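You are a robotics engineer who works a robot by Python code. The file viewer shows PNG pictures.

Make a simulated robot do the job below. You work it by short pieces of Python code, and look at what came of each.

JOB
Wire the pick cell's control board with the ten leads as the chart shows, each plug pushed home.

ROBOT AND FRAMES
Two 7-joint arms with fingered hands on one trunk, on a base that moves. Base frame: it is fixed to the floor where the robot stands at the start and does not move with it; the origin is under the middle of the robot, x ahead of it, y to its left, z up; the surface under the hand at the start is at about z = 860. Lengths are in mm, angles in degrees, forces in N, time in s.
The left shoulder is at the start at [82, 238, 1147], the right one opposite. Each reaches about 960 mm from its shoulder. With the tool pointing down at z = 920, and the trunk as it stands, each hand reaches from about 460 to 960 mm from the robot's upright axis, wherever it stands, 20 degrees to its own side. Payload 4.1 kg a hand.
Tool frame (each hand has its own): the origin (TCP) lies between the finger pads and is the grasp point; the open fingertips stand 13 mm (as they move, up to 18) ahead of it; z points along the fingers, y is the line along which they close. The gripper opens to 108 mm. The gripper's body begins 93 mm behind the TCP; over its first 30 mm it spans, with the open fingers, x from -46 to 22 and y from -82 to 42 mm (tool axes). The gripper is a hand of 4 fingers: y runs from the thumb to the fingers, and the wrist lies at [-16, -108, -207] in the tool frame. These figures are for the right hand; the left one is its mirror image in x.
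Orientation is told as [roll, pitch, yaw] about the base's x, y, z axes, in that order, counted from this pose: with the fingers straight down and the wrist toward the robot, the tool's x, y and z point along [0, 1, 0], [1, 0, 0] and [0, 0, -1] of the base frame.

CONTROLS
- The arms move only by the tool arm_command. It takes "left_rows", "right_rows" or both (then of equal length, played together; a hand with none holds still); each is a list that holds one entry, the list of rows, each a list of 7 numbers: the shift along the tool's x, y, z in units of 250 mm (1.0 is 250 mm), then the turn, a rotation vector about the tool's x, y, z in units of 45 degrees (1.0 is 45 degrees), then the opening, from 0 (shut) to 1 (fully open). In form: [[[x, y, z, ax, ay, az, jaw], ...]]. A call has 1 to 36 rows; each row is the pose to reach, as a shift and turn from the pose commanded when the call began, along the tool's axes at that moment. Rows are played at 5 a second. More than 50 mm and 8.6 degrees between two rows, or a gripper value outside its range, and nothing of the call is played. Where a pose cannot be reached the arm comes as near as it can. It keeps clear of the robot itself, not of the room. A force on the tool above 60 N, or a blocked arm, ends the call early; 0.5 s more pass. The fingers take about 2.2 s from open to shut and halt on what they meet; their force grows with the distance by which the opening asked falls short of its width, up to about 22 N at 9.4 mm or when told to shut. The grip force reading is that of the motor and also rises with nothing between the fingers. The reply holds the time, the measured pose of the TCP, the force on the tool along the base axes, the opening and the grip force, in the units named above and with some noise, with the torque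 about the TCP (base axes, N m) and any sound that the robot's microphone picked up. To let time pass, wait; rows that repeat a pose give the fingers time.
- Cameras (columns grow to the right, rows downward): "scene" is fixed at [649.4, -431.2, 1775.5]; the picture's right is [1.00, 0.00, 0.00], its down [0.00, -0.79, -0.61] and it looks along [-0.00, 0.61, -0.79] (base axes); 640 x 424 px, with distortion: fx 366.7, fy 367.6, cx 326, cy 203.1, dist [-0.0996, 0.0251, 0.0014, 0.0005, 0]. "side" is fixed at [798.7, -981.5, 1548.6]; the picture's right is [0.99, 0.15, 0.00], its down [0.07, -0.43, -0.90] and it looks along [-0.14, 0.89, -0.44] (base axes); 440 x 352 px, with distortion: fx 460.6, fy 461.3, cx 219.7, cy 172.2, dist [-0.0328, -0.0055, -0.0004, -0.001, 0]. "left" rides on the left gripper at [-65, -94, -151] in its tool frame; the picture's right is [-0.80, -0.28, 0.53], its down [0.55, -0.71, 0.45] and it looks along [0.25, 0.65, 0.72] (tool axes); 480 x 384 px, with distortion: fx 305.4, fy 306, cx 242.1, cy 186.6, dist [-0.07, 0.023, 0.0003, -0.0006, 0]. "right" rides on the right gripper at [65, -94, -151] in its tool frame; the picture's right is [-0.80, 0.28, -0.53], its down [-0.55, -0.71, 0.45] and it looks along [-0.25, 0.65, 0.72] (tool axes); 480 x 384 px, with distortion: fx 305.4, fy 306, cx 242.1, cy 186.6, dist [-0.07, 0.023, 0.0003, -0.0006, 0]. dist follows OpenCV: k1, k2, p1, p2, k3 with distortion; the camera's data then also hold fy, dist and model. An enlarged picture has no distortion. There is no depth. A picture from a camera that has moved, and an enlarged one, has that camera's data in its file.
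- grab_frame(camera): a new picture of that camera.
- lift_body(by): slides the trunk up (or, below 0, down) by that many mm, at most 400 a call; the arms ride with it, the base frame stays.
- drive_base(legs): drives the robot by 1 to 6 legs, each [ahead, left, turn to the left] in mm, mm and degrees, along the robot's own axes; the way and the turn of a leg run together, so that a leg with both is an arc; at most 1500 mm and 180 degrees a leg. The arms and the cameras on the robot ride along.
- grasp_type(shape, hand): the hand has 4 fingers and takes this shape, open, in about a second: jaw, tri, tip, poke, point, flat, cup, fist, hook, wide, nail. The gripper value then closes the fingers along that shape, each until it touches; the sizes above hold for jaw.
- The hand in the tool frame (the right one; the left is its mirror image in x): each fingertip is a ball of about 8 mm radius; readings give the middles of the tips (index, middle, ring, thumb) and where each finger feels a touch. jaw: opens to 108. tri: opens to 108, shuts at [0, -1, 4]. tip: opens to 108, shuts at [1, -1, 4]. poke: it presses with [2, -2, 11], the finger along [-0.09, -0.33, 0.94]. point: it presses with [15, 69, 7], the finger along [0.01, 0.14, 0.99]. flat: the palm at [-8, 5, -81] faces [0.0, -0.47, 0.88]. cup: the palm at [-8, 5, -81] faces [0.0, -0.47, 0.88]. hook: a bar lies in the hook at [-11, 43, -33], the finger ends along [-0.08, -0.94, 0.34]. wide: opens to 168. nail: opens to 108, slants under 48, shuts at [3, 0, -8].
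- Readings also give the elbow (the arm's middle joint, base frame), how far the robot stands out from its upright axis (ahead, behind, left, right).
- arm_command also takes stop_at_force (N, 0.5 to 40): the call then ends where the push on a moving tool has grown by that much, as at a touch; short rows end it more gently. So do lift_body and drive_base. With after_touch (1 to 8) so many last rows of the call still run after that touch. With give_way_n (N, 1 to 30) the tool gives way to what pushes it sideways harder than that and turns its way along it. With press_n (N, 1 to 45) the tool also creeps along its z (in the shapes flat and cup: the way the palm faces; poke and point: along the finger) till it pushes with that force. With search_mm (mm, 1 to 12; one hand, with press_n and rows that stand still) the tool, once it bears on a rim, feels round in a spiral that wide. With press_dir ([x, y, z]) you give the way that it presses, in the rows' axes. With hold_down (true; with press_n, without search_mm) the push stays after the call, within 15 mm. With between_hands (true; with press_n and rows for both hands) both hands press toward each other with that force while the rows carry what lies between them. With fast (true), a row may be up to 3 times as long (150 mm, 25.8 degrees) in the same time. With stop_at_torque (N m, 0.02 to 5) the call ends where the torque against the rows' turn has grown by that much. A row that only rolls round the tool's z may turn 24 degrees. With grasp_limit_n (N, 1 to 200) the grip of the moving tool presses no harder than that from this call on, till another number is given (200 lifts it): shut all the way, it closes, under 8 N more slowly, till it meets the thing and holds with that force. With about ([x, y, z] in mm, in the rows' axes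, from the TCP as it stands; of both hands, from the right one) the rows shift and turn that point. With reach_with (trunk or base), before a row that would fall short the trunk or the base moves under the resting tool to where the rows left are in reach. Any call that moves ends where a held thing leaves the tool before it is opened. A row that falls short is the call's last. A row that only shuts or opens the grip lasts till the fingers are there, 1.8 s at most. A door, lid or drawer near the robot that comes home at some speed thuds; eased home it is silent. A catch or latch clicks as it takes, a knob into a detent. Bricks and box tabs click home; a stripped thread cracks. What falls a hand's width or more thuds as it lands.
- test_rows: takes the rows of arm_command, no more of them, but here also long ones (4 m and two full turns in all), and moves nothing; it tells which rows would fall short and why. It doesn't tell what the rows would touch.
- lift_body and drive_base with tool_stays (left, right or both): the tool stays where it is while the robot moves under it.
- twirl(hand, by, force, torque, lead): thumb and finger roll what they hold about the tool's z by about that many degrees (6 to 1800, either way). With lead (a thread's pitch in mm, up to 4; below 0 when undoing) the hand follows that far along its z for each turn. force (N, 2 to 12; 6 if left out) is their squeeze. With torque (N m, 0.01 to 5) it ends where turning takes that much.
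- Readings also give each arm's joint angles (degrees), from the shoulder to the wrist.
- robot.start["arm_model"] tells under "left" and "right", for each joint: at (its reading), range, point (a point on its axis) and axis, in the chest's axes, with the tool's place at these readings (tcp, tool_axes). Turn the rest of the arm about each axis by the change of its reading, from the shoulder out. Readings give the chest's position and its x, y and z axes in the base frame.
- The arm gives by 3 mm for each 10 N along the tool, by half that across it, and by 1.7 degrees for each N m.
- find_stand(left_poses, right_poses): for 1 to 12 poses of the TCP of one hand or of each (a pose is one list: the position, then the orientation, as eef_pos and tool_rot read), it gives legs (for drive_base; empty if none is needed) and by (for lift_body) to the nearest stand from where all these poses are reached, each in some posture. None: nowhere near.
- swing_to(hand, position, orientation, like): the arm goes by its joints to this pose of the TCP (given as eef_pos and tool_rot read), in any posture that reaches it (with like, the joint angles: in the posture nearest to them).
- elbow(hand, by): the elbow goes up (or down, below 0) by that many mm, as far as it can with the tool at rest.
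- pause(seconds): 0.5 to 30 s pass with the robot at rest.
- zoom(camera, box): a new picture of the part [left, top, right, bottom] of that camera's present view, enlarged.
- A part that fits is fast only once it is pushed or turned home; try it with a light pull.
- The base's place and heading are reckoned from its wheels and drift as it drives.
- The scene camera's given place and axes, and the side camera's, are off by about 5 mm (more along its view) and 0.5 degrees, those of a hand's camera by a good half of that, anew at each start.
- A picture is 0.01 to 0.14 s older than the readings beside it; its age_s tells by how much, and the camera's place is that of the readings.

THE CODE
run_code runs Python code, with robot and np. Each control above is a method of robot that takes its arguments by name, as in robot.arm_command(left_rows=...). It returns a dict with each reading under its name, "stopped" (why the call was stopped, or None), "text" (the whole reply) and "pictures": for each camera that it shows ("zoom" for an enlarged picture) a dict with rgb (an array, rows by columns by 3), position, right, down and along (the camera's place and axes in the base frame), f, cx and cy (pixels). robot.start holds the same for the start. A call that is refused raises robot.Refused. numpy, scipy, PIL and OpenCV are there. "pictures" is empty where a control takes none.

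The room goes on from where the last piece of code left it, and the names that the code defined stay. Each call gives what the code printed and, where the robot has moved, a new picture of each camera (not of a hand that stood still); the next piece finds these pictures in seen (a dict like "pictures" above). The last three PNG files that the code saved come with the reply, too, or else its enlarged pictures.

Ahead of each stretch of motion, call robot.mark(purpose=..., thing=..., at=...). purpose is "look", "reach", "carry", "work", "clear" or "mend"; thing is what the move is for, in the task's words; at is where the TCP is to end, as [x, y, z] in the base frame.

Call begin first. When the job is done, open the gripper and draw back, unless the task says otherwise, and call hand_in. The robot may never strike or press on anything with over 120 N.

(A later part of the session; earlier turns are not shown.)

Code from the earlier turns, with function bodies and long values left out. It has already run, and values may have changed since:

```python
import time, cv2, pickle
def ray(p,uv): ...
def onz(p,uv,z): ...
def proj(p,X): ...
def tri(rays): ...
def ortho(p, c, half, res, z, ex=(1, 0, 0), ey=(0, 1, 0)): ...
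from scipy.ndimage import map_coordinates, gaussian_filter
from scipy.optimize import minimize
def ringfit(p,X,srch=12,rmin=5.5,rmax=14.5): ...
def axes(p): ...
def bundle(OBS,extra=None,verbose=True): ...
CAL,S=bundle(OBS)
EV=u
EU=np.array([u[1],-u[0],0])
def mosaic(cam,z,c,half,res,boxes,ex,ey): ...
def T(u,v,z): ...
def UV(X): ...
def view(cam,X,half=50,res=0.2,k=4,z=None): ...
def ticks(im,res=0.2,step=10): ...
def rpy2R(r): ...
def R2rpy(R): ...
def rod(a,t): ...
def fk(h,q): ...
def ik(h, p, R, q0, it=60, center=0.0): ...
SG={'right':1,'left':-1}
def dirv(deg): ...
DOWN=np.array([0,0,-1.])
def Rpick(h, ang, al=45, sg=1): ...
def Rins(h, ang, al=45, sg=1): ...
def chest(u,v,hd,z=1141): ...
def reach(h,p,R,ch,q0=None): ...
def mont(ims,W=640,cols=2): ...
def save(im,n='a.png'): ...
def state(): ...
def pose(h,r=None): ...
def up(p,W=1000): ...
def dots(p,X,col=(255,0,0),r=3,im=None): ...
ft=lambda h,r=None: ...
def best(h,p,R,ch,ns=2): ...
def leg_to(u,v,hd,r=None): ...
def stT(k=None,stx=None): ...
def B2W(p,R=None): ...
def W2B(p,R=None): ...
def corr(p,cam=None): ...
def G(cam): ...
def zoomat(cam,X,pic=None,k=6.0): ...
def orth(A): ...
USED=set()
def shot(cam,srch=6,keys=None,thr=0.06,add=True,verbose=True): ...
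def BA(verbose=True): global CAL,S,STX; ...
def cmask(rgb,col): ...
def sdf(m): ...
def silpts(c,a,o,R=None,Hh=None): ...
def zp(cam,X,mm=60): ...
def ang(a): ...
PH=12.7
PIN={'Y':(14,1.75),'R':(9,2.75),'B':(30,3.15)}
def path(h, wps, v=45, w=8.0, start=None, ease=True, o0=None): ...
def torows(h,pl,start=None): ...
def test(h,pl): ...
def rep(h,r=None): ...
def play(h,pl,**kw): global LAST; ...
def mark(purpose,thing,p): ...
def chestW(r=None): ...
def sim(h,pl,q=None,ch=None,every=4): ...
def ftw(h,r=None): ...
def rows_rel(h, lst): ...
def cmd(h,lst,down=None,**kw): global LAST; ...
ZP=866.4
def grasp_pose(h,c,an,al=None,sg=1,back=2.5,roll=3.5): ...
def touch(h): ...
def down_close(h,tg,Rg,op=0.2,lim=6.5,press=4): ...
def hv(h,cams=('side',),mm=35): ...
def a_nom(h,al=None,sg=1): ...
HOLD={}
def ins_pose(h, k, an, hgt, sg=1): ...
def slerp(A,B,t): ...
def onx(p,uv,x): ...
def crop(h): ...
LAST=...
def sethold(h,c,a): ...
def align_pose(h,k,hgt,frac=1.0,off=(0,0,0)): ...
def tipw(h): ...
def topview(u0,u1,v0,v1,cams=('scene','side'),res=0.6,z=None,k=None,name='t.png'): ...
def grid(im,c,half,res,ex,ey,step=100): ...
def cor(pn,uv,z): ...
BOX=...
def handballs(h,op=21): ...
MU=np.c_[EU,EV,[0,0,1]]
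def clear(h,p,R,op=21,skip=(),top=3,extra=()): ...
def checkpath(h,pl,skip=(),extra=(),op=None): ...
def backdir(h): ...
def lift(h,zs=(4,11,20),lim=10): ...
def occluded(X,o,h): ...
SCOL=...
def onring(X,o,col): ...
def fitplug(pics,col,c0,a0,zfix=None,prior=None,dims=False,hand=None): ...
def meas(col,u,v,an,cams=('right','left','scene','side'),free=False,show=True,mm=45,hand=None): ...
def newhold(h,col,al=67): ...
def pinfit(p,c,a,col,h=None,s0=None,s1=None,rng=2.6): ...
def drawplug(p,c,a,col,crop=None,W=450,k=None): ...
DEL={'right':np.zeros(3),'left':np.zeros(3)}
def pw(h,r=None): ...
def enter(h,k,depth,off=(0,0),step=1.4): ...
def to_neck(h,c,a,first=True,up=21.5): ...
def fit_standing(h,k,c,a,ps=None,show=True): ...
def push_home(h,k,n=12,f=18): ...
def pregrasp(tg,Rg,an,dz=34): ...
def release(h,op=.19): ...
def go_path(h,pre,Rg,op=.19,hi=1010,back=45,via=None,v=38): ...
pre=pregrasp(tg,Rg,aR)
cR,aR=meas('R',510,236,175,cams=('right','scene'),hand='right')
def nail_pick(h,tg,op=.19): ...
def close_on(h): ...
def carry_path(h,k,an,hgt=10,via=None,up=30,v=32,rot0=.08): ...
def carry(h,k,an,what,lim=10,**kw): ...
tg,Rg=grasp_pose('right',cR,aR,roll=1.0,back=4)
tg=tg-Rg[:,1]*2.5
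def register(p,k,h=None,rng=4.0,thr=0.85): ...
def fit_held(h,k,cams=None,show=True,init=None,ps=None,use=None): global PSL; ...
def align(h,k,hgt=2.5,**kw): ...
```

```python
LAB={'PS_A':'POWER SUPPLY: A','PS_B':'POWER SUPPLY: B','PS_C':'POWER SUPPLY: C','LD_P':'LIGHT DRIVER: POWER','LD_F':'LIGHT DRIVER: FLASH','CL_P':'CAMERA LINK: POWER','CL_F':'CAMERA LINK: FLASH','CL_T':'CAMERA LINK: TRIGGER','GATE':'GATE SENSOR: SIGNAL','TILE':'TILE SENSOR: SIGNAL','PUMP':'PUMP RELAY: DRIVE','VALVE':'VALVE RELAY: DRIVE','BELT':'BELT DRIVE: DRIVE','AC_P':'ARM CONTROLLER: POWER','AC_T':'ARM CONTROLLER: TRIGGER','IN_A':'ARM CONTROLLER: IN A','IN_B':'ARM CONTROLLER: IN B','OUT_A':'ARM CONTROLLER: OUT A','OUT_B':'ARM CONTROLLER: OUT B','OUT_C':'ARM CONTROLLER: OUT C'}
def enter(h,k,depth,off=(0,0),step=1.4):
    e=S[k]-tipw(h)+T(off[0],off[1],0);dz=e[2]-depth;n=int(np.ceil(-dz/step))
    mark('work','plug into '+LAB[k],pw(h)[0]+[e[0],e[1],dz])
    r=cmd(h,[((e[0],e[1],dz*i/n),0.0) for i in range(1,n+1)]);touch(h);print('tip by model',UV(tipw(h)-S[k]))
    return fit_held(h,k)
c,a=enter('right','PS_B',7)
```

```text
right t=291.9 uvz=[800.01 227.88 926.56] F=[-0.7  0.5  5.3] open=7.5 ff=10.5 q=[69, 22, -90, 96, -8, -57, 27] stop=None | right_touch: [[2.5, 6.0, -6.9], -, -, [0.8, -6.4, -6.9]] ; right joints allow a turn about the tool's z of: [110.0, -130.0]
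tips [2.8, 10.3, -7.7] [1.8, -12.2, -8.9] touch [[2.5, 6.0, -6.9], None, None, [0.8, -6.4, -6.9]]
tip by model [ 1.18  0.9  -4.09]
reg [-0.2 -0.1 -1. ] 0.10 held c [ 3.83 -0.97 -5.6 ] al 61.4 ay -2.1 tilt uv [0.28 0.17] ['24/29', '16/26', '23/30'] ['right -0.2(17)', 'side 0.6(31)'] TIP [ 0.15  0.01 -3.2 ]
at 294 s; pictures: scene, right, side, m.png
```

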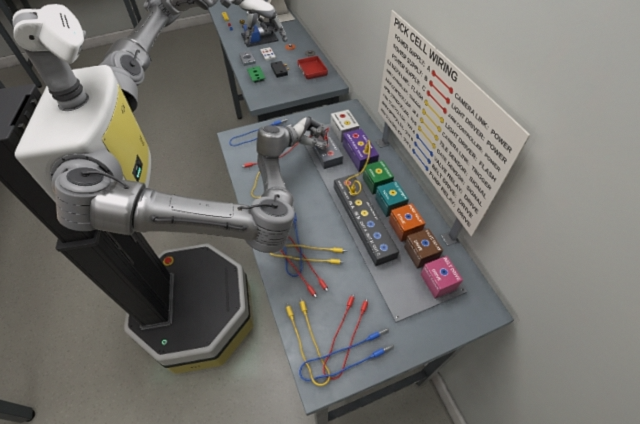

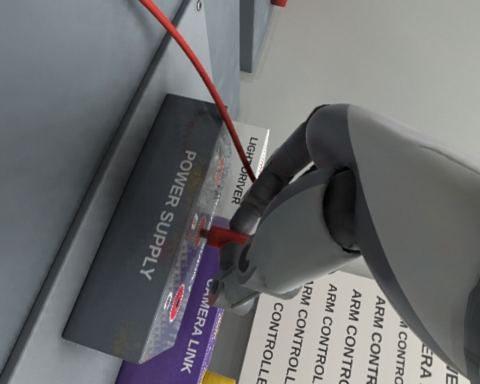

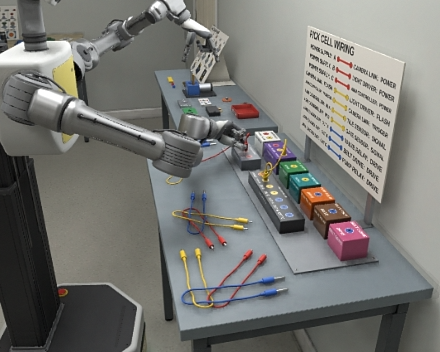

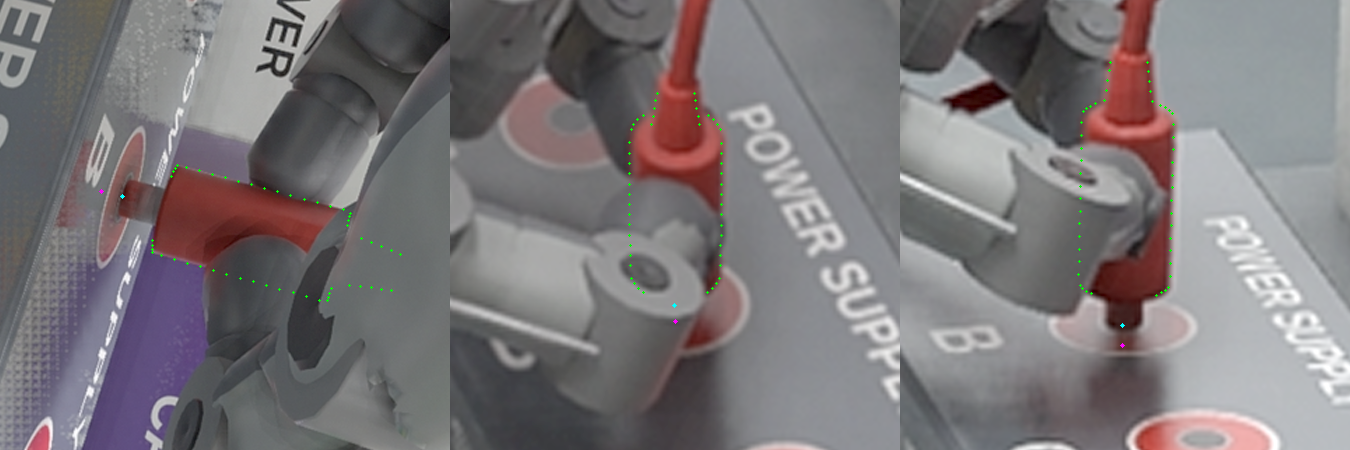

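```python
r=cmd('right',[((0,0,0),0.0),((0,0,0),0.0)]+[((0,0,-1.25*i),0.0) for i in range(1,10)],grasp_limit_n=200);touch('right')
c,a=fit_held('right','PS_B')
```

```text
right t=298.2 uvz=[798.38 227.28 919.98] F=[ 0.2  1.  14.5] open=7.5 ff=21.6 q=[68, 21, -90, 95, -9, -57, 27] stop=None | right_touch: [[3.1, 5.5, -6.9], -, -, [2.2, -6.1, -6.0]] ; right joints allow a turn about the tool's z of: [110.0, -130.0] ; heard: snap
tips [3.7, 10.5, -7.9] [2.6, -11.4, -9.4] touch [[3.1, 5.5, -6.9], None, None, [2.2, -6.1, -6.0]]
reg [-0.6  1.6 -1.7] 0.18 held c [ 2.57 -1.86 -3.74] al 62.2 ay -3.7 tilt uv [-0.81 -0.84] ['9/18', '22/30', '25/26'] ['right 1.1(2)', 'side 2.5(1)'] TIP [ -0.63  -0.35 -10.19]
at 300 s; pictures: scene, right, side, m.png
```

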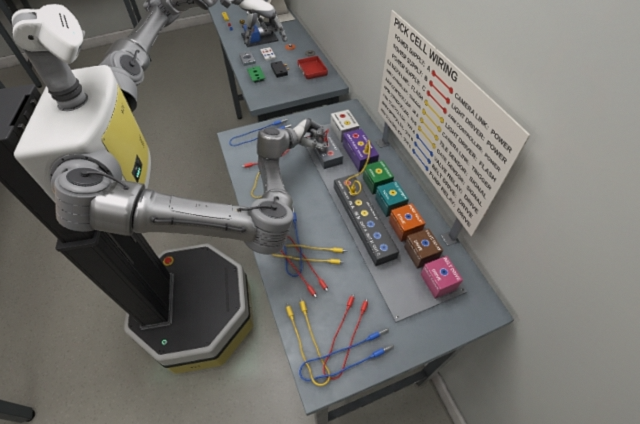

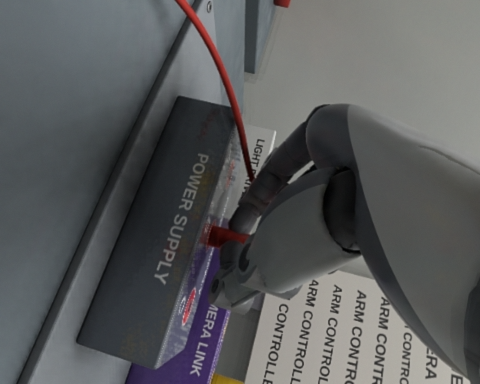

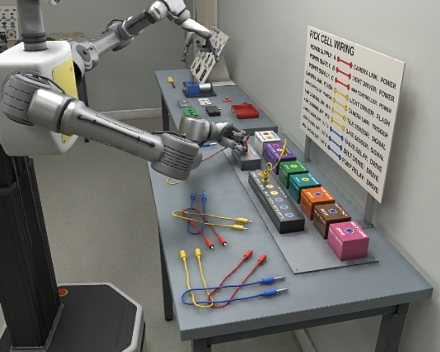

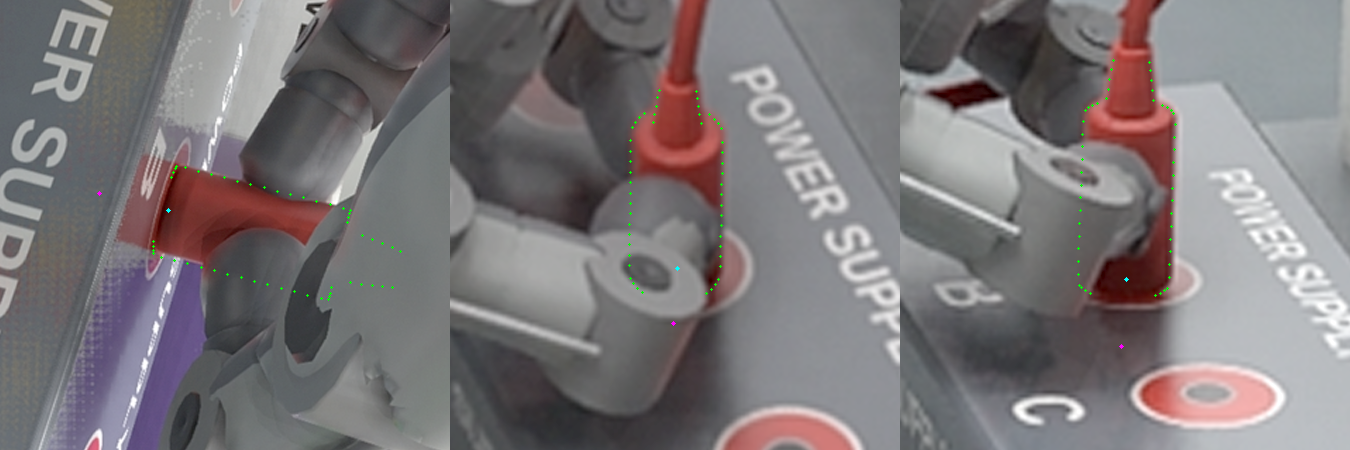

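```python
USED.add('PS_B')
topview(455,860,100,480,cams=('scene','left'),res=0.6)
```

```text
at 303 s; pictures: t.png
```

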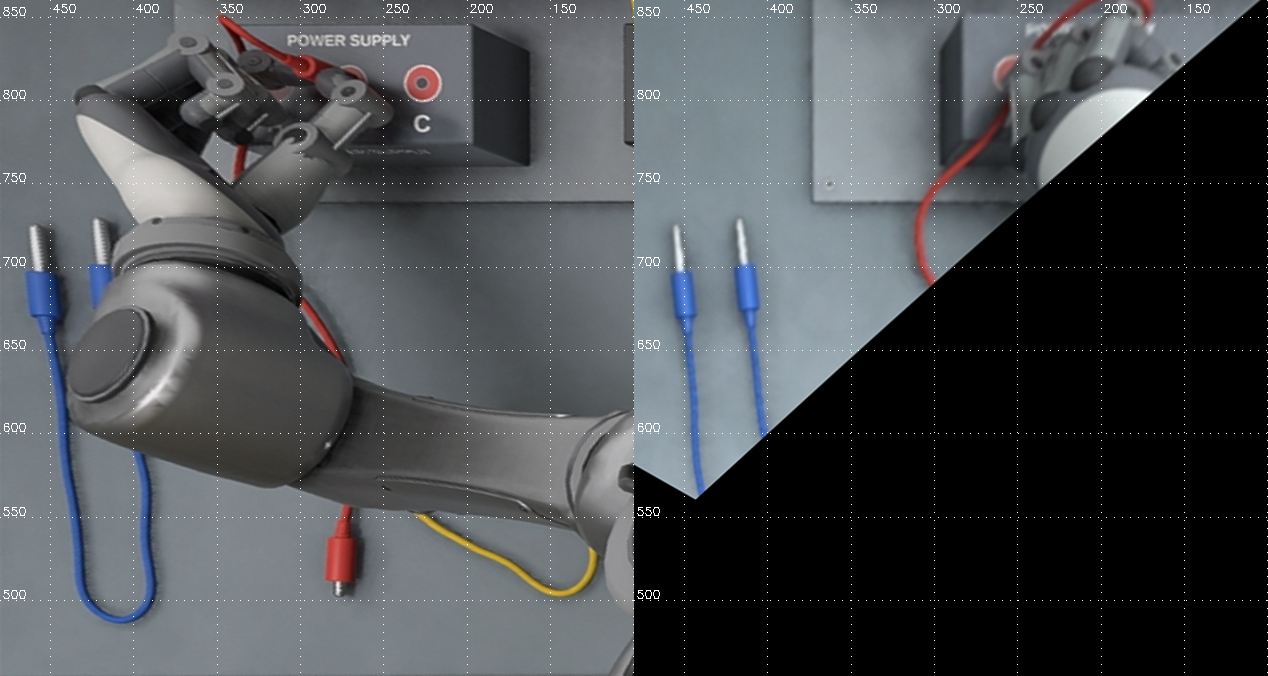

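```python
cY,aY=T(588,317,ZP),70
tg,Rg=grasp_pose('right',cY,aY,roll=1.0,back=4);pre=pregrasp(tg,Rg,aY)
pl=go_path('right',pre,Rg,hi=985,via=(670,260));checkpath('right',pl)
release('right')
mark('reach','yellow lead, first plug',pre)
r=play('right',go_path('right',pre,Rg,hi=985,via=(670,260)))
cY,aY=meas('Y',588,317,70,cams=('right','scene'),hand='right')
```

```text
rows 19 least room [((8.8, 'PS_B', 'th0'), 0), ((32.1, 'PS', 'idx0'), 1), ((38.7, 'table', 'th1'), 18)] | every row is in reach
right t=306.2 uvz=[797.8  229.38 917.91] F=[-0.5 -0.8  0.2] open=22.5 ff=0.0 q=[68, 21, -90, 96, -9, -57, 27] stop=None | right joints allow a turn about the tool's z of: [110.0, -130.0]
right t=310.7 uvz=[579.87 291.8  897.2 ] F=[ 0.3 -0.5  0.7] open=20.1 ff=0.0 q=[29, -1, -65, 119, -10, -102, 94] stop=None | right joints allow a turn about the tool's z of: [10.0, -250.0]
plug [590.94 312.86 866.4 ] ang 72.3 az -0.00 {'right': '41/41'}
at 312 s; pictures: scene, right, side, m.png
```

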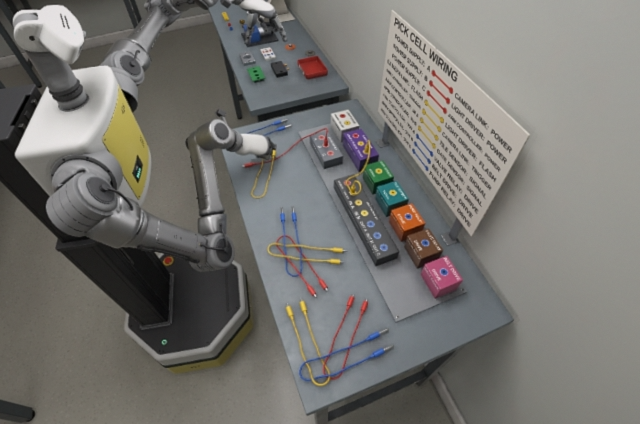

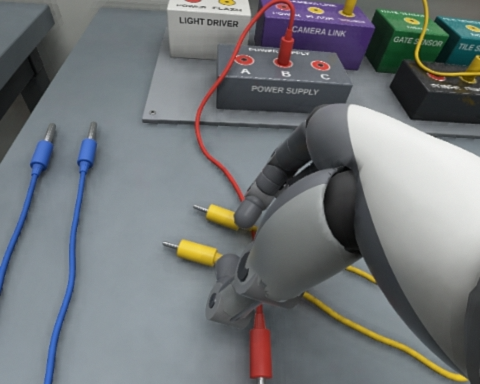

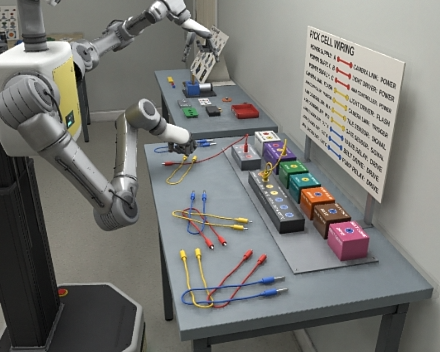

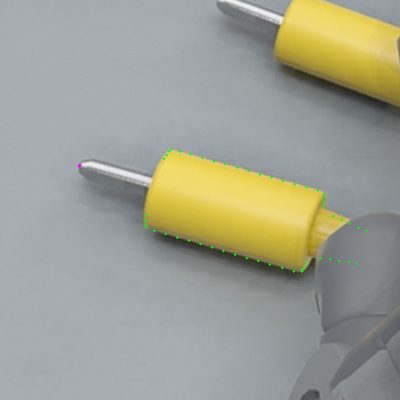

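```python
def armroom(h,q,ch=None):
    c,A=ch or chestW();p,R,ax,pt=fk(h,q);W_=(c+pt@A.T)@MU
    X=np.vstack([np.linspace(W_[2],W_[3],8),np.linspace(W_[3],W_[5],8)]);best=(1e9,'')
    for k,b in BOX.items():
        d=np.linalg.norm(np.maximum(np.maximum(np.array([b[0],b[2],700])-X,X-np.array([b[1],b[3],b[4]])),0),axis=1).min()-68
        best=min(best,(round(float(d)),k))
    return best,np.round(W_[3])
print(armroom('right',LAST['right_joint angles']),UV(B2W(np.array(LAST['right_elbow']))))
def simroom(h,pl):
    c,A=chestW();q=LAST[h+'_joint angles'];out=[]
    for i,(p,R,o) in enumerate(pl):
        q,e,mg,pt=ik(h,A.T@(p-c),A.T@R,q,it=12,center=0.0);out.append((armroom(h,q)[0],i,round(mg),round(e)))
    print('arm room',min(out),'least margin',min(o[2] for o in out),'end q',np.round(q).astype(int))
tg,Rg=grasp_pose('right',cY,aY,roll=1.0,back=4);tg=tg-Rg[:,1]*3
pl=path('right',[(tg,Rg,.19)],v=15);simroom('right',pl);print(test('right',pl).split('\n')[0])
newhold('right','Y',64)
for k in('LD_F','CL_F'):
    for an in(-10,-25,-40): print(k,an,clear('right',*ins_pose('right',k,an,-14),op=20))
```

```text
((42, 'table'), array([339., -28., 872.])) [341.5  -29.51 873.4 ]
arm room ((36, 'table'), 2, 21, 0) least margin 16 end q [ 29   0 -67 112  -9 -94  95]
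every row is in reach
LD_F -10 [(7.7, 'LD', 'th0'), (10.3, 'CL', 'th1'), (34.2, 'PS', 'cam0')]
LD_F -25 [(7.7, 'LD', 'th0'), (12.5, 'CL', 'th1'), (42.9, 'PS', 'th2')]
LD_F -40 [(7.7, 'LD', 'th0'), (17.2, 'CL', 'th1'), (42.1, 'PS', 'th2')]
CL_F -10 [(-1.2, 'CL_T', 'th1'), (2.8, 'CL_Tn', 'th1'), (7.7, 'CL', 'th0')]
CL_F -25 [(7.7, 'CL', 'th0'), (9.4, 'CL_T', 'th1'), (13.2, 'CL_Tn', 'th1')]
CL_F -40 [(7.7, 'CL', 'th0'), (17.7, 'CL_T', 'th0'), (22.0, 'CL_Tn', 'th0')]
at 314 s; pictures: scene, side
```

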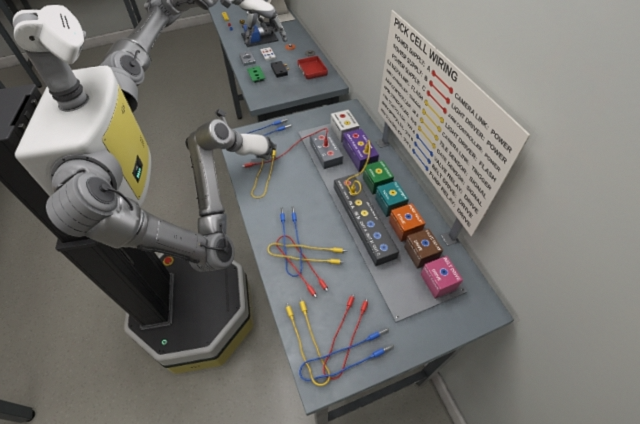

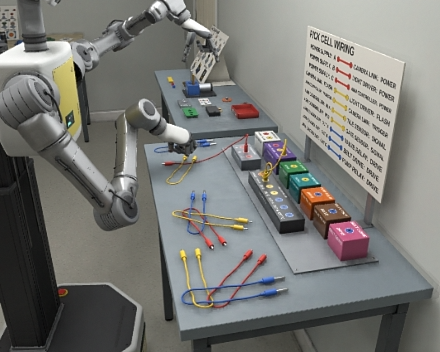

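```python
def close_on(h):
    r=cmd(h,[((0,0,0),0.0)],down=DOWN,press_n=4,grasp_limit_n=5);touch(h)
    t=r.get(h+'_touch')
    if not t or t[0] is None or t[3] is None or r[h+'_opening']<4: print('NO GRIP');return False
    return True
mark('reach','yellow lead, first plug',tg)
if nail_pick('right',tg):
    newhold('right','Y',65);pl,ph=carry_path('right','LD_F',-15,via=(740,340),up=35);checkpath('right',pl[3:],op=11);simroom('right',pl);sim('right',pl,every=3)
```

```text
right t=315.6 uvz=[588.57 311.16 867.2 ] F=[-0.4 -0.1  1.4] open=20.1 ff=0.0 q=[29, -1, -67, 112, -11, -97, 96] stop=None | right_touch: [[-4.0, 36.4, -17.2], -, -, -] ; right joints allow a turn about the tool's z of: [10.0, -270.0]
err [-0.84  0.84 -4.1 ]
right t=317.1 uvz=[588.89 310.61 866.9 ] F=[-0.6  0.7  3.8] open=19.4 ff=0.1 q=[29, -1, -68, 112, -11, -97, 96] stop=None | left_mean force: [-0.03, -0.09, 0.09] ; right_mean force: [-0.65, -0.3, 4.42] ; right_touch: [[-3.6, 35.2, -11.5], -, -, -] ; right joints allow a turn about the tool's z of: [10.0, -270.0]
tips [2.8, 18.3, -7.0] [-0.1, -19.4, -7.1] touch [[-3.6, 35.2, -11.5], None, None, None]
err [-1.17  1.4  -3.8 ]
NOT DOWN
at 317 s; pictures: scene, right, side
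```

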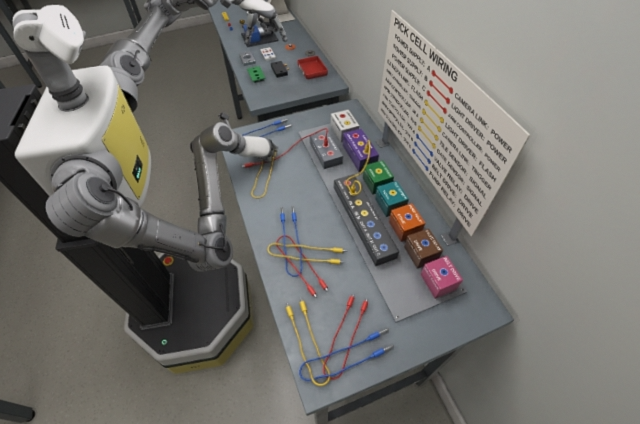

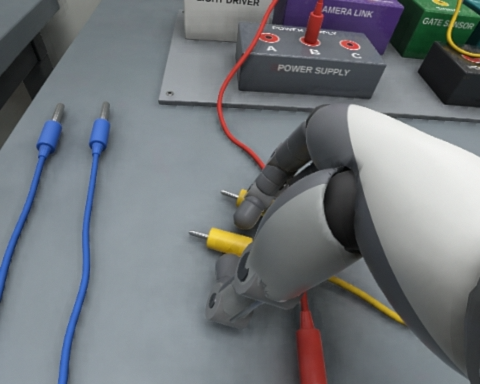

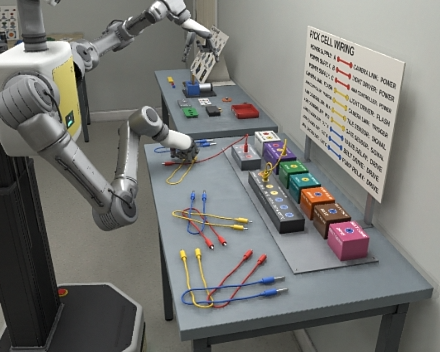

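```python
def slide_off(h,d=7,op=.19):
    y=pw(h)[1][:,1].copy();y[2]=0;y/=np.linalg.norm(y)
    r=cmd(h,[(-y*d*.5+[0,0,1],op),(-y*d+[0,0,0],op),(-y*d+[0,0,-2],op),(-y*d+[0,0,-3],op),(-y*d+[0,0,-3],op)],down=DOWN,press_n=3);touch(h)
    t=r.get(h+'_touch') or []
    return pw(h)[0][2]<864.6 and not any(x is not None and (abs(x[1])>25 or x[2]<-9) for x in t)
if slide_off('right') and close_on('right'):
    newhold('right','Y',65);pl,ph=carry_path('right','LD_F',-15,via=(740,340),up=35);checkpath('right',pl[3:],op=11);simroom('right',pl);sim('right',pl,every=3)
save(cv2.resize(crop('right'),(400,320)),'h.png')
```

```text
right t=320.7 uvz=[581.7  312.54 864.5 ] F=[-0.7 -0.3  1.1] open=18.5 ff=0.0 q=[28, -1, -68, 113, -12, -97, 96] stop=None | right_touch: [[-3.2, 38.4, -16.7], -, -, -] ; right joints allow a turn about the tool's z of: [10.0, -270.0]
tips [1.8, 17.2, -7.0] [-0.1, -19.4, -7.1] touch [[-3.2, 38.4, -16.7], None, None, None]
at 321 s; pictures: scene, right, side, h.png
```

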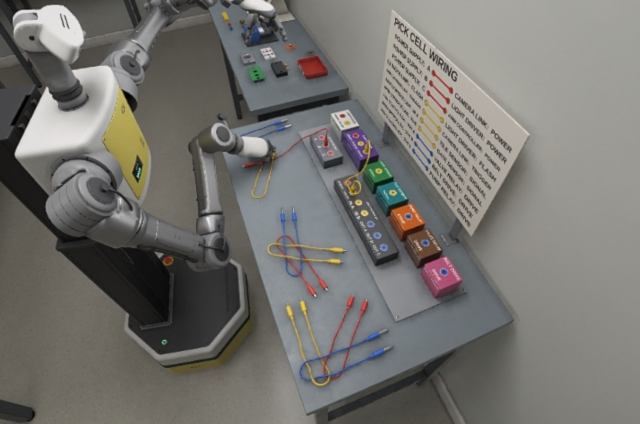

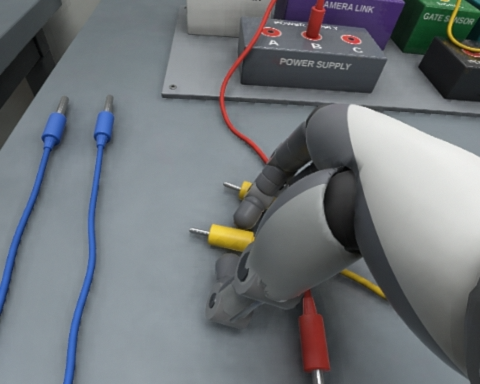

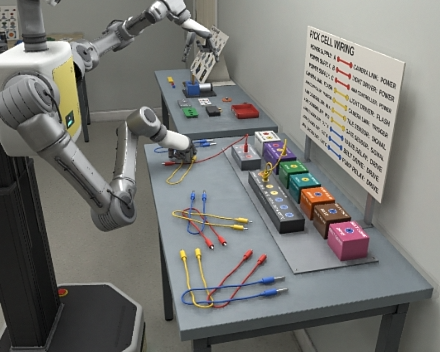

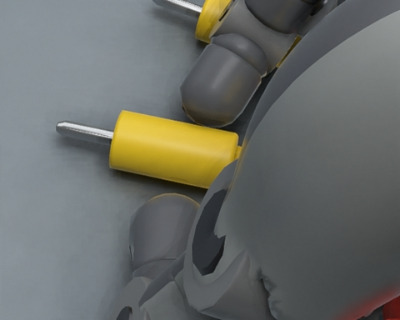

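```python
y=pw('right')[1][:,1].copy();y[2]=0;y/=np.linalg.norm(y)
r=cmd('right',[(-y*2+[0,0,-1],.19),(-y*3+[0,0,-2.5],.19),(-y*3+[0,0,-3],.19),(-y*3+[0,0,-3],.19)],down=DOWN,press_n=4);touch('right')
if pw('right')[0][2]<863.4 and close_on('right'):
    newhold('right','Y',65);pl,ph=carry_path('right','LD_F',-15,via=(740,340),up=35);checkpath('right',pl[3:],op=11);simroom('right',pl);sim('right',pl,every=3)
save(cv2.resize(crop('right'),(400,320)),'h.png')
```

```text
right t=324.1 uvz=[580.27 314.38 861.5 ] F=[-0.4 -0.8  3.5] open=20.2 ff=0.0 q=[28, -1, -69, 113, -12, -97, 97] stop=None | right_touch: [[-2.4, 13.9, -1.0], -, -, [-4.6, -12.3, -0.1]] ; right joints allow a turn about the tool's z of: [10.0, -270.0]
tips [1.6, 18.2, -8.1] [0.6, -18.9, -9.3] touch [[-2.4, 13.9, -1.0], None, None, [-4.6, -12.3, -0.1]]
right t=325.0 uvz=[580.05 314.36 861.2 ] F=[0.3 0.2 3.8] open=8.5 ff=4.8 q=[28, -1, -69, 113, -12, -97, 97] stop=None | right_touch: [[-0.4, 8.3, -2.8], -, -, [-0.3, -6.3, -4.5]] ; right joints allow a turn about the tool's z of: [10.0, -270.0]
tips [2.1, 12.9, -6.8] [1.0, -12.4, -7.7] touch [[-0.4, 8.3, -2.8], None, None, [-0.3, -6.3, -4.5]]
rows 17 least room [((32.0, 'LD', 'th0'), 16), ((38.5, 'LD', 'th0'), 15), ((47.1, 'table', 'th1'), 0)] | every row is in reach
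arm room ((11, 'table'), 4, 14, 0) least margin 14 end q [ 77  11 -90  69  -7 -37  31]
0 [ 28  -2 -68 112 -12 -97  96] err 0 mg 18 elbow [330. -18. 868.] wrist [ 444.  246. 1043.]
3 [  37   -3  -66  111   -8 -101   89] err 0 mg 14 elbow [378. -10. 900.] wrist [ 463.  259. 1084.]
6 [ 53  -1 -68 106  -1 -99  78] err 0 mg 16 elbow [455. -11. 974.] wrist [ 500.  288. 1125.]
9 [ 67   3 -73 100   5 -90  68] err 0 mg 25 elbow [ 505.  -20. 1054.] wrist [ 536.  305. 1143.]
12 [ 75   8 -81  94   6 -76  57] err 0 mg 31 elbow [ 525.  -41. 1106.] wrist [ 577.  293. 1129.]
15 [ 79  12 -88  85   2 -58  44] err 0 mg 35 elbow [ 531.  -60. 1130.] wrist [ 633.  261. 1101.]
18 [ 78  12 -91  72  -5 -39  33] err 0 mg 35 elbow [ 530.  -64. 1126.] wrist [ 691.  226. 1066.]
19 [ 77  11 -91  69  -7 -37  32] err 0 mg 34 elbow [ 528.  -63. 1118.] wrist [ 698.  223. 1058.]
at 326 s; pictures: scene, right, side, h.png
```

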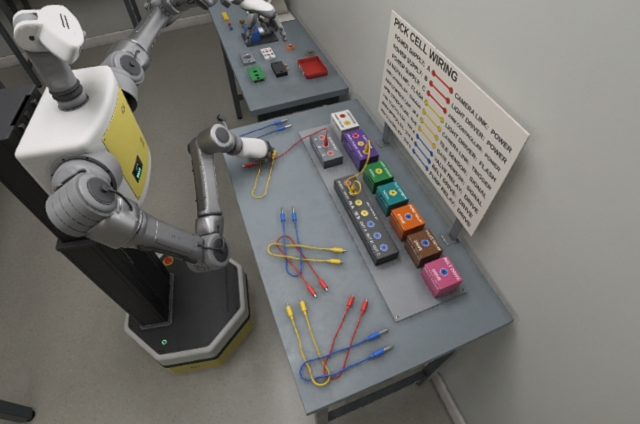

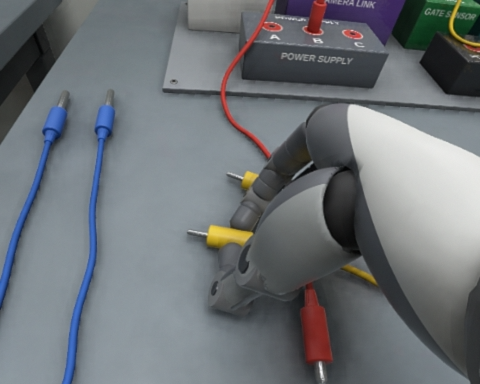

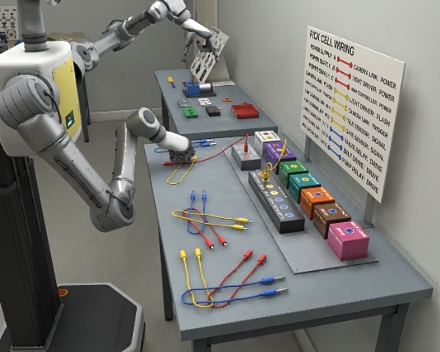

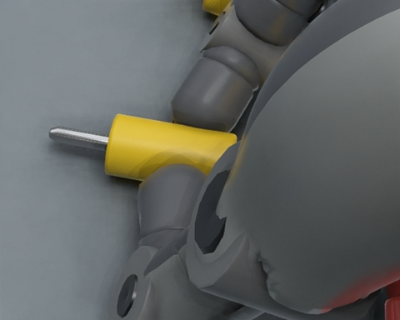

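```python
def carry_path(h,k,an,hgt=10,via=None,up=30,v=32,rot0=.08,rise=45,fwd=.15):
    ph,Ri=ins_pose(h,k,an,hgt);p0,Rs=pw(h)
    mid=p0+(ph-p0)*0.5 if via is None else T(via[0],via[1],0);mid[2]=ph[2]+up
    first=p0+[0,0,rise]+(mid-p0)*[fwd,fwd,0]
    pl=path(h,[(first,slerp(Rs,Ri,rot0)),(mid,slerp(Rs,Ri,.55)),(ph+[0,0,14]+(mid-ph)*[.1,.1,0],slerp(Rs,Ri,.96)),(ph,Ri)],v=v,w=7.5,start=(p0+[0,0,11],Rs),o0=0)
    return [(p0+[0,0,4],Rs,0.),(p0+[0,0,11],Rs,0.)]+pl,ph
def carry(h,k,an,what,lim=10,al=65,go=True,**kw):
    newhold(h,SCOL[k],al);pl,ph=carry_path(h,k,an,**kw);ok=checkpath(h,pl[3:],op=11);ar=simroom(h,pl)
    if not go or not ok or ar<15: print('NOT MOVED');return None,None
    mark('carry',what+' to '+LAB[k],ph);r=play(h,pl,grasp_limit_n=lim);touch(h)
    if r.get(h+'_touch'): return fit_held(h,k)
    return None,None
def checkpath(h,pl,skip=(),extra=(),op=None):
    w=[(clear(h,p,R,max(8,o*110) if op is None else op,skip,1,extra)[0],i) for i,(p,R,o) in enumerate(pl)]
    t=test(h,pl).split('\n');print('rows',len(pl),'least room',sorted(w)[:2],'|',t[0] if t[0].startswith('every') else t)
    return t[0].startswith('every') and min(w)[0][0]>1
def simroom(h,pl):
    c,A=chestW();q=LAST[h+'_joint angles'];out=[]
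    for i,(p,R,o) in enumerate(pl):
        q,e,mg,pt=ik(h,A.T@(p-c),A.T@R,q,it=12,center=0.0);out.append((armroom(h,q)[0],i,round(mg),round(e)))
    print('arm room',min(out),'least margin',min(o[2] for o in out),'end q',np.round(q).astype(int));return min(out)[0][0]
c,a=carry('right','LD_F',-15,'yellow lead',via=(740,335),up=45,rise=110,fwd=.1,rot0=.12)
```

```text
rows 19 least room [((32.0, 'LD', 'th0'), 18), ((38.2, 'LD', 'th0'), 17)] | every row is in reach
arm room ((14, 'table'), 5, 5, 0) least margin 5 end q [ 76  11 -89  69  -7 -37  30]
NOT MOVED
at 328 s; pictures: scene, side
```

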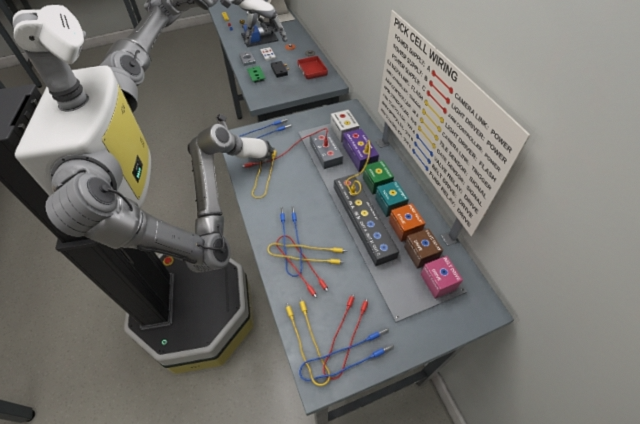

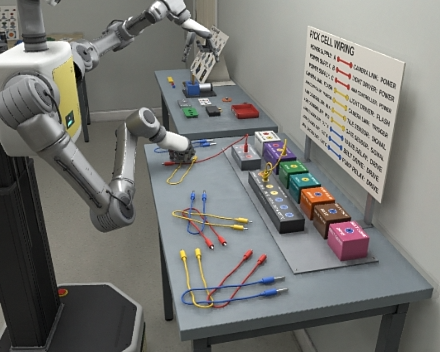

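```python
p0,Rs=pw('right');ph,Ri=ins_pose('right','LD_F',-15,10)
def cp2(yaw,rise,dv,du):
    R1=rod(np.array([0,0,1.]),np.radians(yaw))@Rs;first=p0+[0,0,rise]+EV*dv+EU*du;mid=T(740,325,ph[2]+45)
    pl=path('right',[(first,R1),(mid,slerp(R1,Ri,.55)),(ph+[0,0,14]+(mid-ph)*[.1,.1,0],slerp(R1,Ri,.96)),(ph,Ri)],v=32,w=7.5,start=(p0+[0,0,11],Rs),o0=0)
    return [(p0+[0,0,4],Rs,0.),(p0+[0,0,11],Rs,0.)]+pl
for args in[(20,90,0,0),(35,90,0,0),(20,110,-40,0),(35,110,-40,-10),(10,130,-60,0)]:
    print(args,end=' ');simroom('right',cp2(*args))
```

```text
(20, 90, 0, 0) arm room ((11, 'table'), 5, 15, 0) least margin 14 end q [ 73  11 -85  69  -7 -37  24]
(35, 90, 0, 0) arm room ((11, 'table'), 6, 21, 0) least margin 17 end q [ 71  10 -82  69  -7 -37  20]
(20, 110, -40, 0) arm room ((10, 'table'), 6, 12, 0) least margin 12 end q [ 73  10 -85  69  -7 -37  24]
(35, 110, -40, -10) arm room ((13, 'table'), 6, 15, 0) least margin 15 end q [ 71  10 -81  69  -7 -37  19]
(10, 130, -60, 0) arm room ((10, 'table'), 7, 5, 0) least margin 4 end q [ 75  11 -87  69  -7 -37  27]
at 328 s; pictures: none, as the robot has not moved
```

```python
c_,A_=chestW();ch=(c_+[0,0,45],A_)
print([(k,an,int(best('right',*ins_pose('right',k,an,-12),ch)[0])) for k,an in[('LD_F',-15),('LD_P',-30),('CL_F',-30),('CL_P',-30)]])
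mark('carry','yellow lead to LIGHT DRIVER: FLASH',pw('right')[0]+[0,0,45])
r=robot.lift_body(by=45);LAST=r;rep('right');touch('right')
if r.get('right_touch'): c,a=carry('right','LD_F',-15,'yellow lead',via=(740,335),up=35,rise=45,fwd=.15,rot0=.1)
```

```text
[('LD_F', -15, 30), ('LD_P', -30, 16), ('CL_F', -30, 39), ('CL_P', -30, 33)]
right t=329.6 uvz=[579.16 313.74 904.7 ] F=[-0.2 -0.3 -0.9] open=9.9 ff=3.1 q=[28, -2, -69, 113, -12, -97, 96] stop=None | right_touch: [[1.3, 6.7, -6.6], -, -, [1.7, -5.5, -8.6]]
tips [1.8, 12.2, -7.3] [0.7, -13.2, -9.3] touch [[1.3, 6.7, -6.6], None, None, [1.7, -5.5, -8.6]]
rows 17 least room [((32.0, 'LD', 'th0'), 16), ((38.5, 'LD', 'th0'), 15)] | every row is in reach
arm room ((46, 'table'), 3, 14, 0) least margin 14 end q [ 74   9 -93  64 -14 -34  38]
right t=334.4 uvz=[903.16 286.73 966.2 ] F=[-0.2  0.3 -0.3] open=7.5 ff=4.4 q=[76, 10, -96, 66, -14, -36, 41] stop=None | right_touch: [[2.0, 6.7, -7.6], -, -, [0.4, -5.8, -7.4]] ; right joints allow a turn about the tool's z of: [80.0, -50.0]
tips [3.5, 11.7, -8.1] [2.3, -11.5, -8.8] touch [[2.0, 6.7, -7.6], None, None, [0.4, -5.8, -7.4]]
reg None 0.87 held c [ 2.31 -3.3  -7.36] al 63.8 ay -3.7 tilt uv [1.55 0.5 ] ['18/24', '11/31', '14/24'] ['right -0.5(87)', 'side -0.6(9)'] TIP [-2.76 -2.26 14.01]
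at 336 s; pictures: scene, right, left, side, m.png
```

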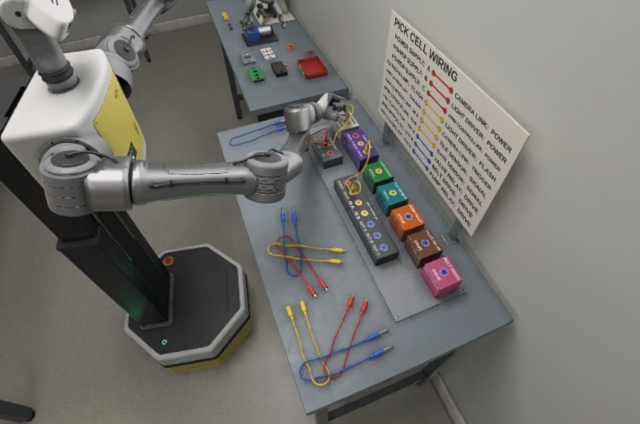

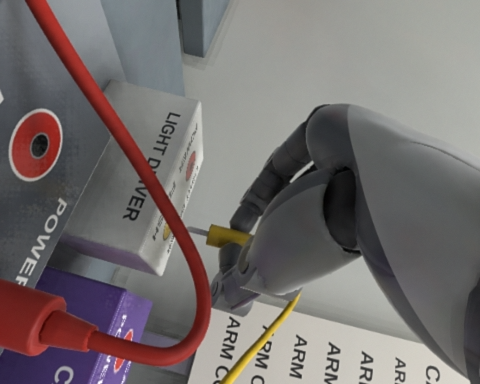

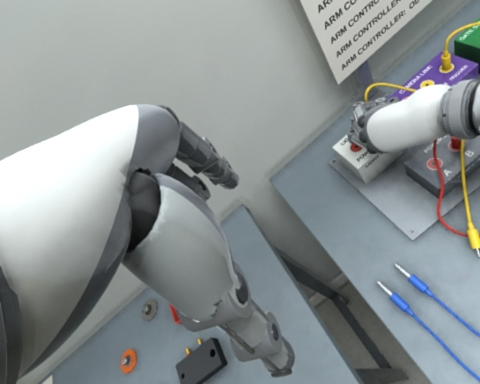

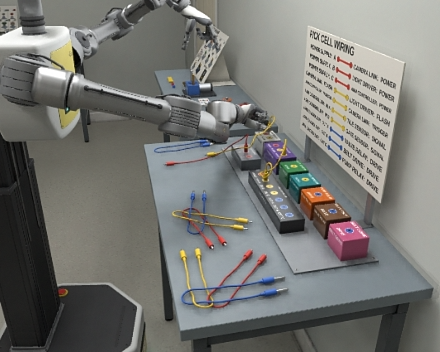

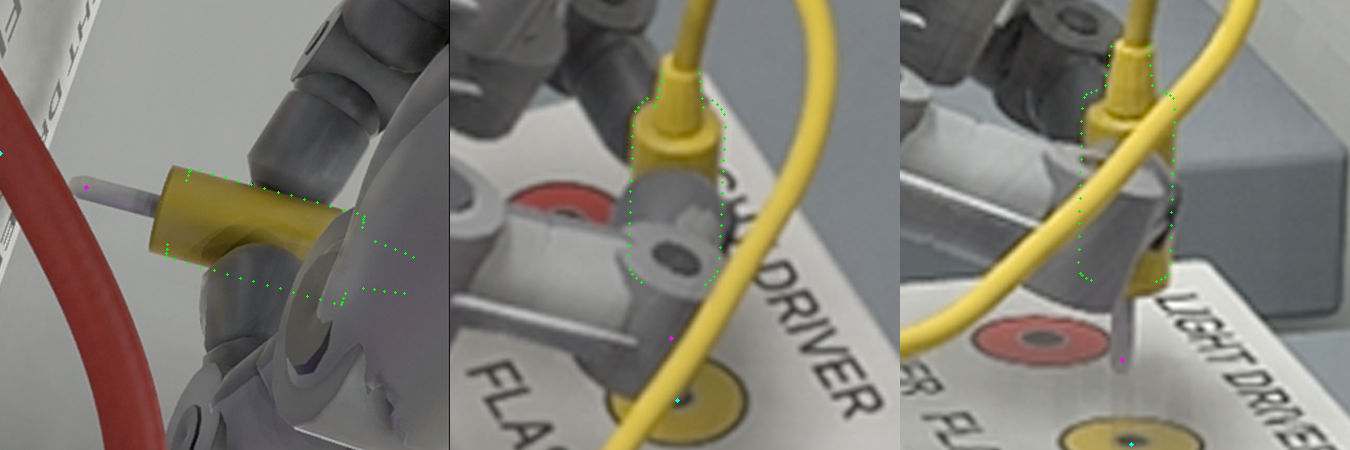

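```python
_fit1=fitplug
def fitplug(pics,col,c0,a0,zfix=None,prior=None,dims=False,hand=None,starts=None):
    if zfix is not None or starts==(): return _fit1(pics,col,c0,a0,zfix,prior,dims,hand)
    best_=None
    for s in(0,3,-3):
        o=_fit1(pics,col,c0+a0*s,a0,zfix,prior,dims,hand);sc=sum(int(x.split('/')[0])-.5*int(x.split('/')[1]) for x in o[2])
        if best_ is None or sc>best_[0]+.4: best_=(sc,o)
    return best_[1]
c,a=fit_held('right','LD_F',ps=PSL,show=False)
HOLD['right']['c']=HOLD['right']['c']
c,a=align('right','LD_F',3.0)
```

```text
reg None 0.87 held c [ 2.3  -3.28 -7.33] al 63.7 ay -3.6 tilt uv [1.71 0.54] ['18/24', '11/31', '14/24'] ['right -0.3(83)', 'side 0.1(10)'] TIP [-2.64 -2.23 14.01]
right t=339.2 uvz=[907.96 289.15 955.4 ] F=[ 1.   0.2 -0.6] open=9.6 ff=3.6 q=[76, 9, -96, 63, -12, -34, 40] stop=None | right_touch: [[1.8, 7.0, -7.0], -, -, [2.2, -6.7, -8.4]] ; right joints allow a turn about the tool's z of: [80.0, -50.0]
tips [3.5, 11.7, -8.1] [2.4, -13.0, -9.1] touch [[1.8, 7.0, -7.0], None, None, [2.2, -6.7, -8.4]]
reg [-1.2  3.4 -1.1] 0.36 held c [ 3.9  -1.46 -4.14] al 65.8 ay -6.1 tilt uv [-2.73 -1.76] ['20/29', '16/30', '15/28'] ['right 1.6(1)', 'side 0.6(16)'] TIP [ 1.56  3.8  -0.29]
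at 341 s; pictures: scene, right, side, m.png
```

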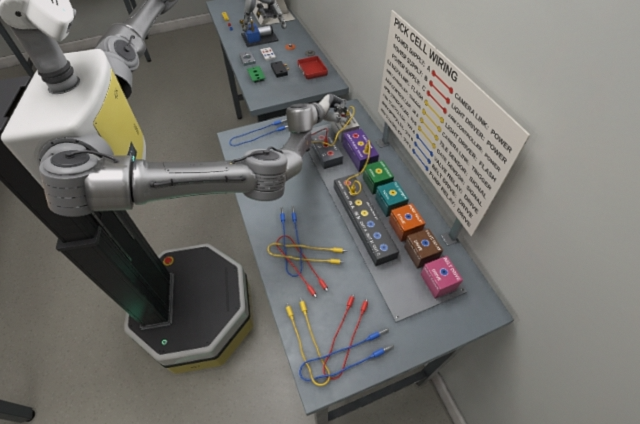

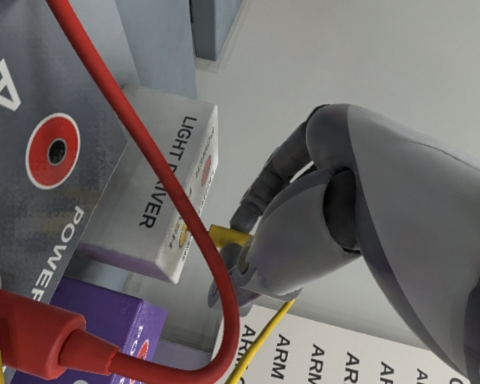

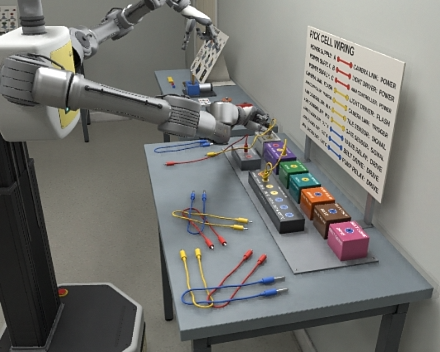

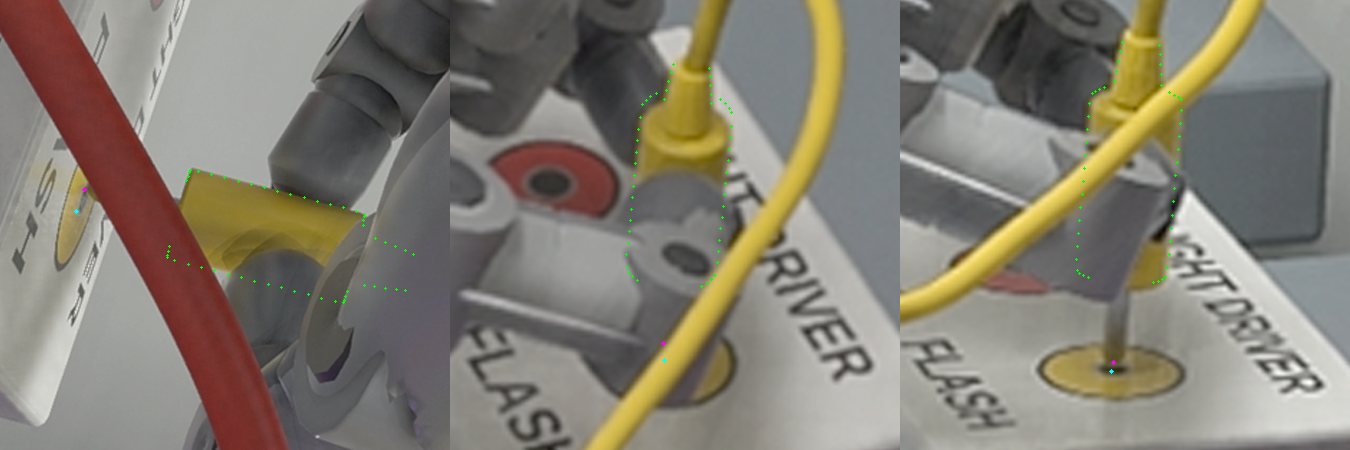

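```python
def tipview(h,k,cams=None,half=12,W=480):
    ims=[];global TV;TV={}
    for cm in cams or (h,'side'):
        p=zoomat(cm,S[k]+[0,0,3],None,6)
        if p is None: continue
        p=corr(p)
        if cm==h: p['position']=p['position']+DEL[h]
        w=S[k]-p['position'];w/=np.linalg.norm(w);e1=np.cross(w,[0,0,1.]);e1/=np.linalg.norm(e1);e2=np.cross(e1,w)
        cc=S[k]+e2*4;im=ortho(p,cc,half,2*half/W,cc[2],e1,e2);im=(255*(im/255.)**.7).astype(np.uint8)
        for i in range(0,W+1,int(W/half)): im[i%W,::10]=255;im[::10,i%W]=255
        ims.append(im);TV[cm]=(e1,e2);print(cm,'right=',UV(e1),'up=',UV(e2),'px/mm',W/2/half)
    save(np.hstack(ims),'m.png')
tipview('right','LD_F')
```

```text
right right= [ 0.25 -0.97  0.  ] up= [0.19 0.05 0.98] px/mm 20.0
side right= [ 0.95 -0.33 -0.  ] up= [0.12 0.35 0.93] px/mm 20.0
at 344 s; pictures: m.png
```

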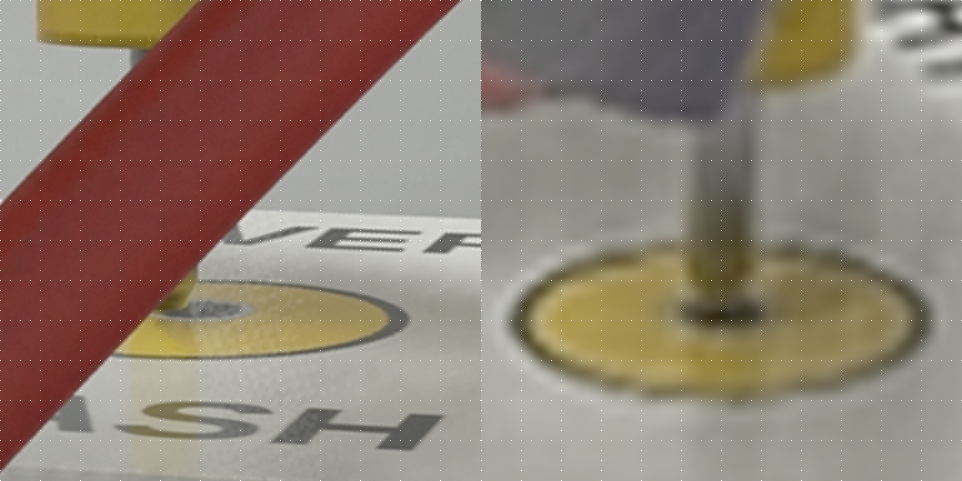

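```python
def settip(h,k,off):
    # declare where the tip really is, relative to the socket (u,v,z)
    DEL[h]=DEL[h]+(S[k]+T(*off)-tipw(h))
settip('right','LD_F',(0.7,2.0,0.6))
mark('work','plug into '+LAB['LD_F'],pw('right')[0]-[0,0,7])
d=T(-0.8,-2.2,0)
r=cmd('right',[(d*.7+[0,0,.6],0),(d+[0,0,.6],0),(d+[0,0,0],0)]+[(d+[0,0,-1.4*i],0) for i in range(1,6)]);touch('right');print('tip by model',UV(tipw('right')-S['LD_F']))
tipview('right','LD_F')
```

```text
right t=346.1 uvz=[902.32 290.52 947.52] F=[-0.1  0.3  3.6] open=8.0 ff=10.2 q=[75, 9, -96, 63, -13, -34, 40] stop=None | right_touch: [[2.4, 6.1, -7.1], -, -, [0.8, -5.8, -7.0]] ; right joints allow a turn about the tool's z of: [80.0, -50.0]
tips [3.2, 11.1, -7.8] [1.7, -12.7, -9.4] touch [[2.4, 6.1, -7.1], None, None, [0.8, -5.8, -7.0]]
tip by model [-2.86  1.84 -7.12]
right right= [ 0.25 -0.97  0.  ] up= [0.15 0.04 0.99] px/mm 20.0
side right= [ 0.95 -0.33 -0.  ] up= [0.12 0.35 0.93] px/mm 20.0
at 347 s; pictures: scene, right, side, m.png
```

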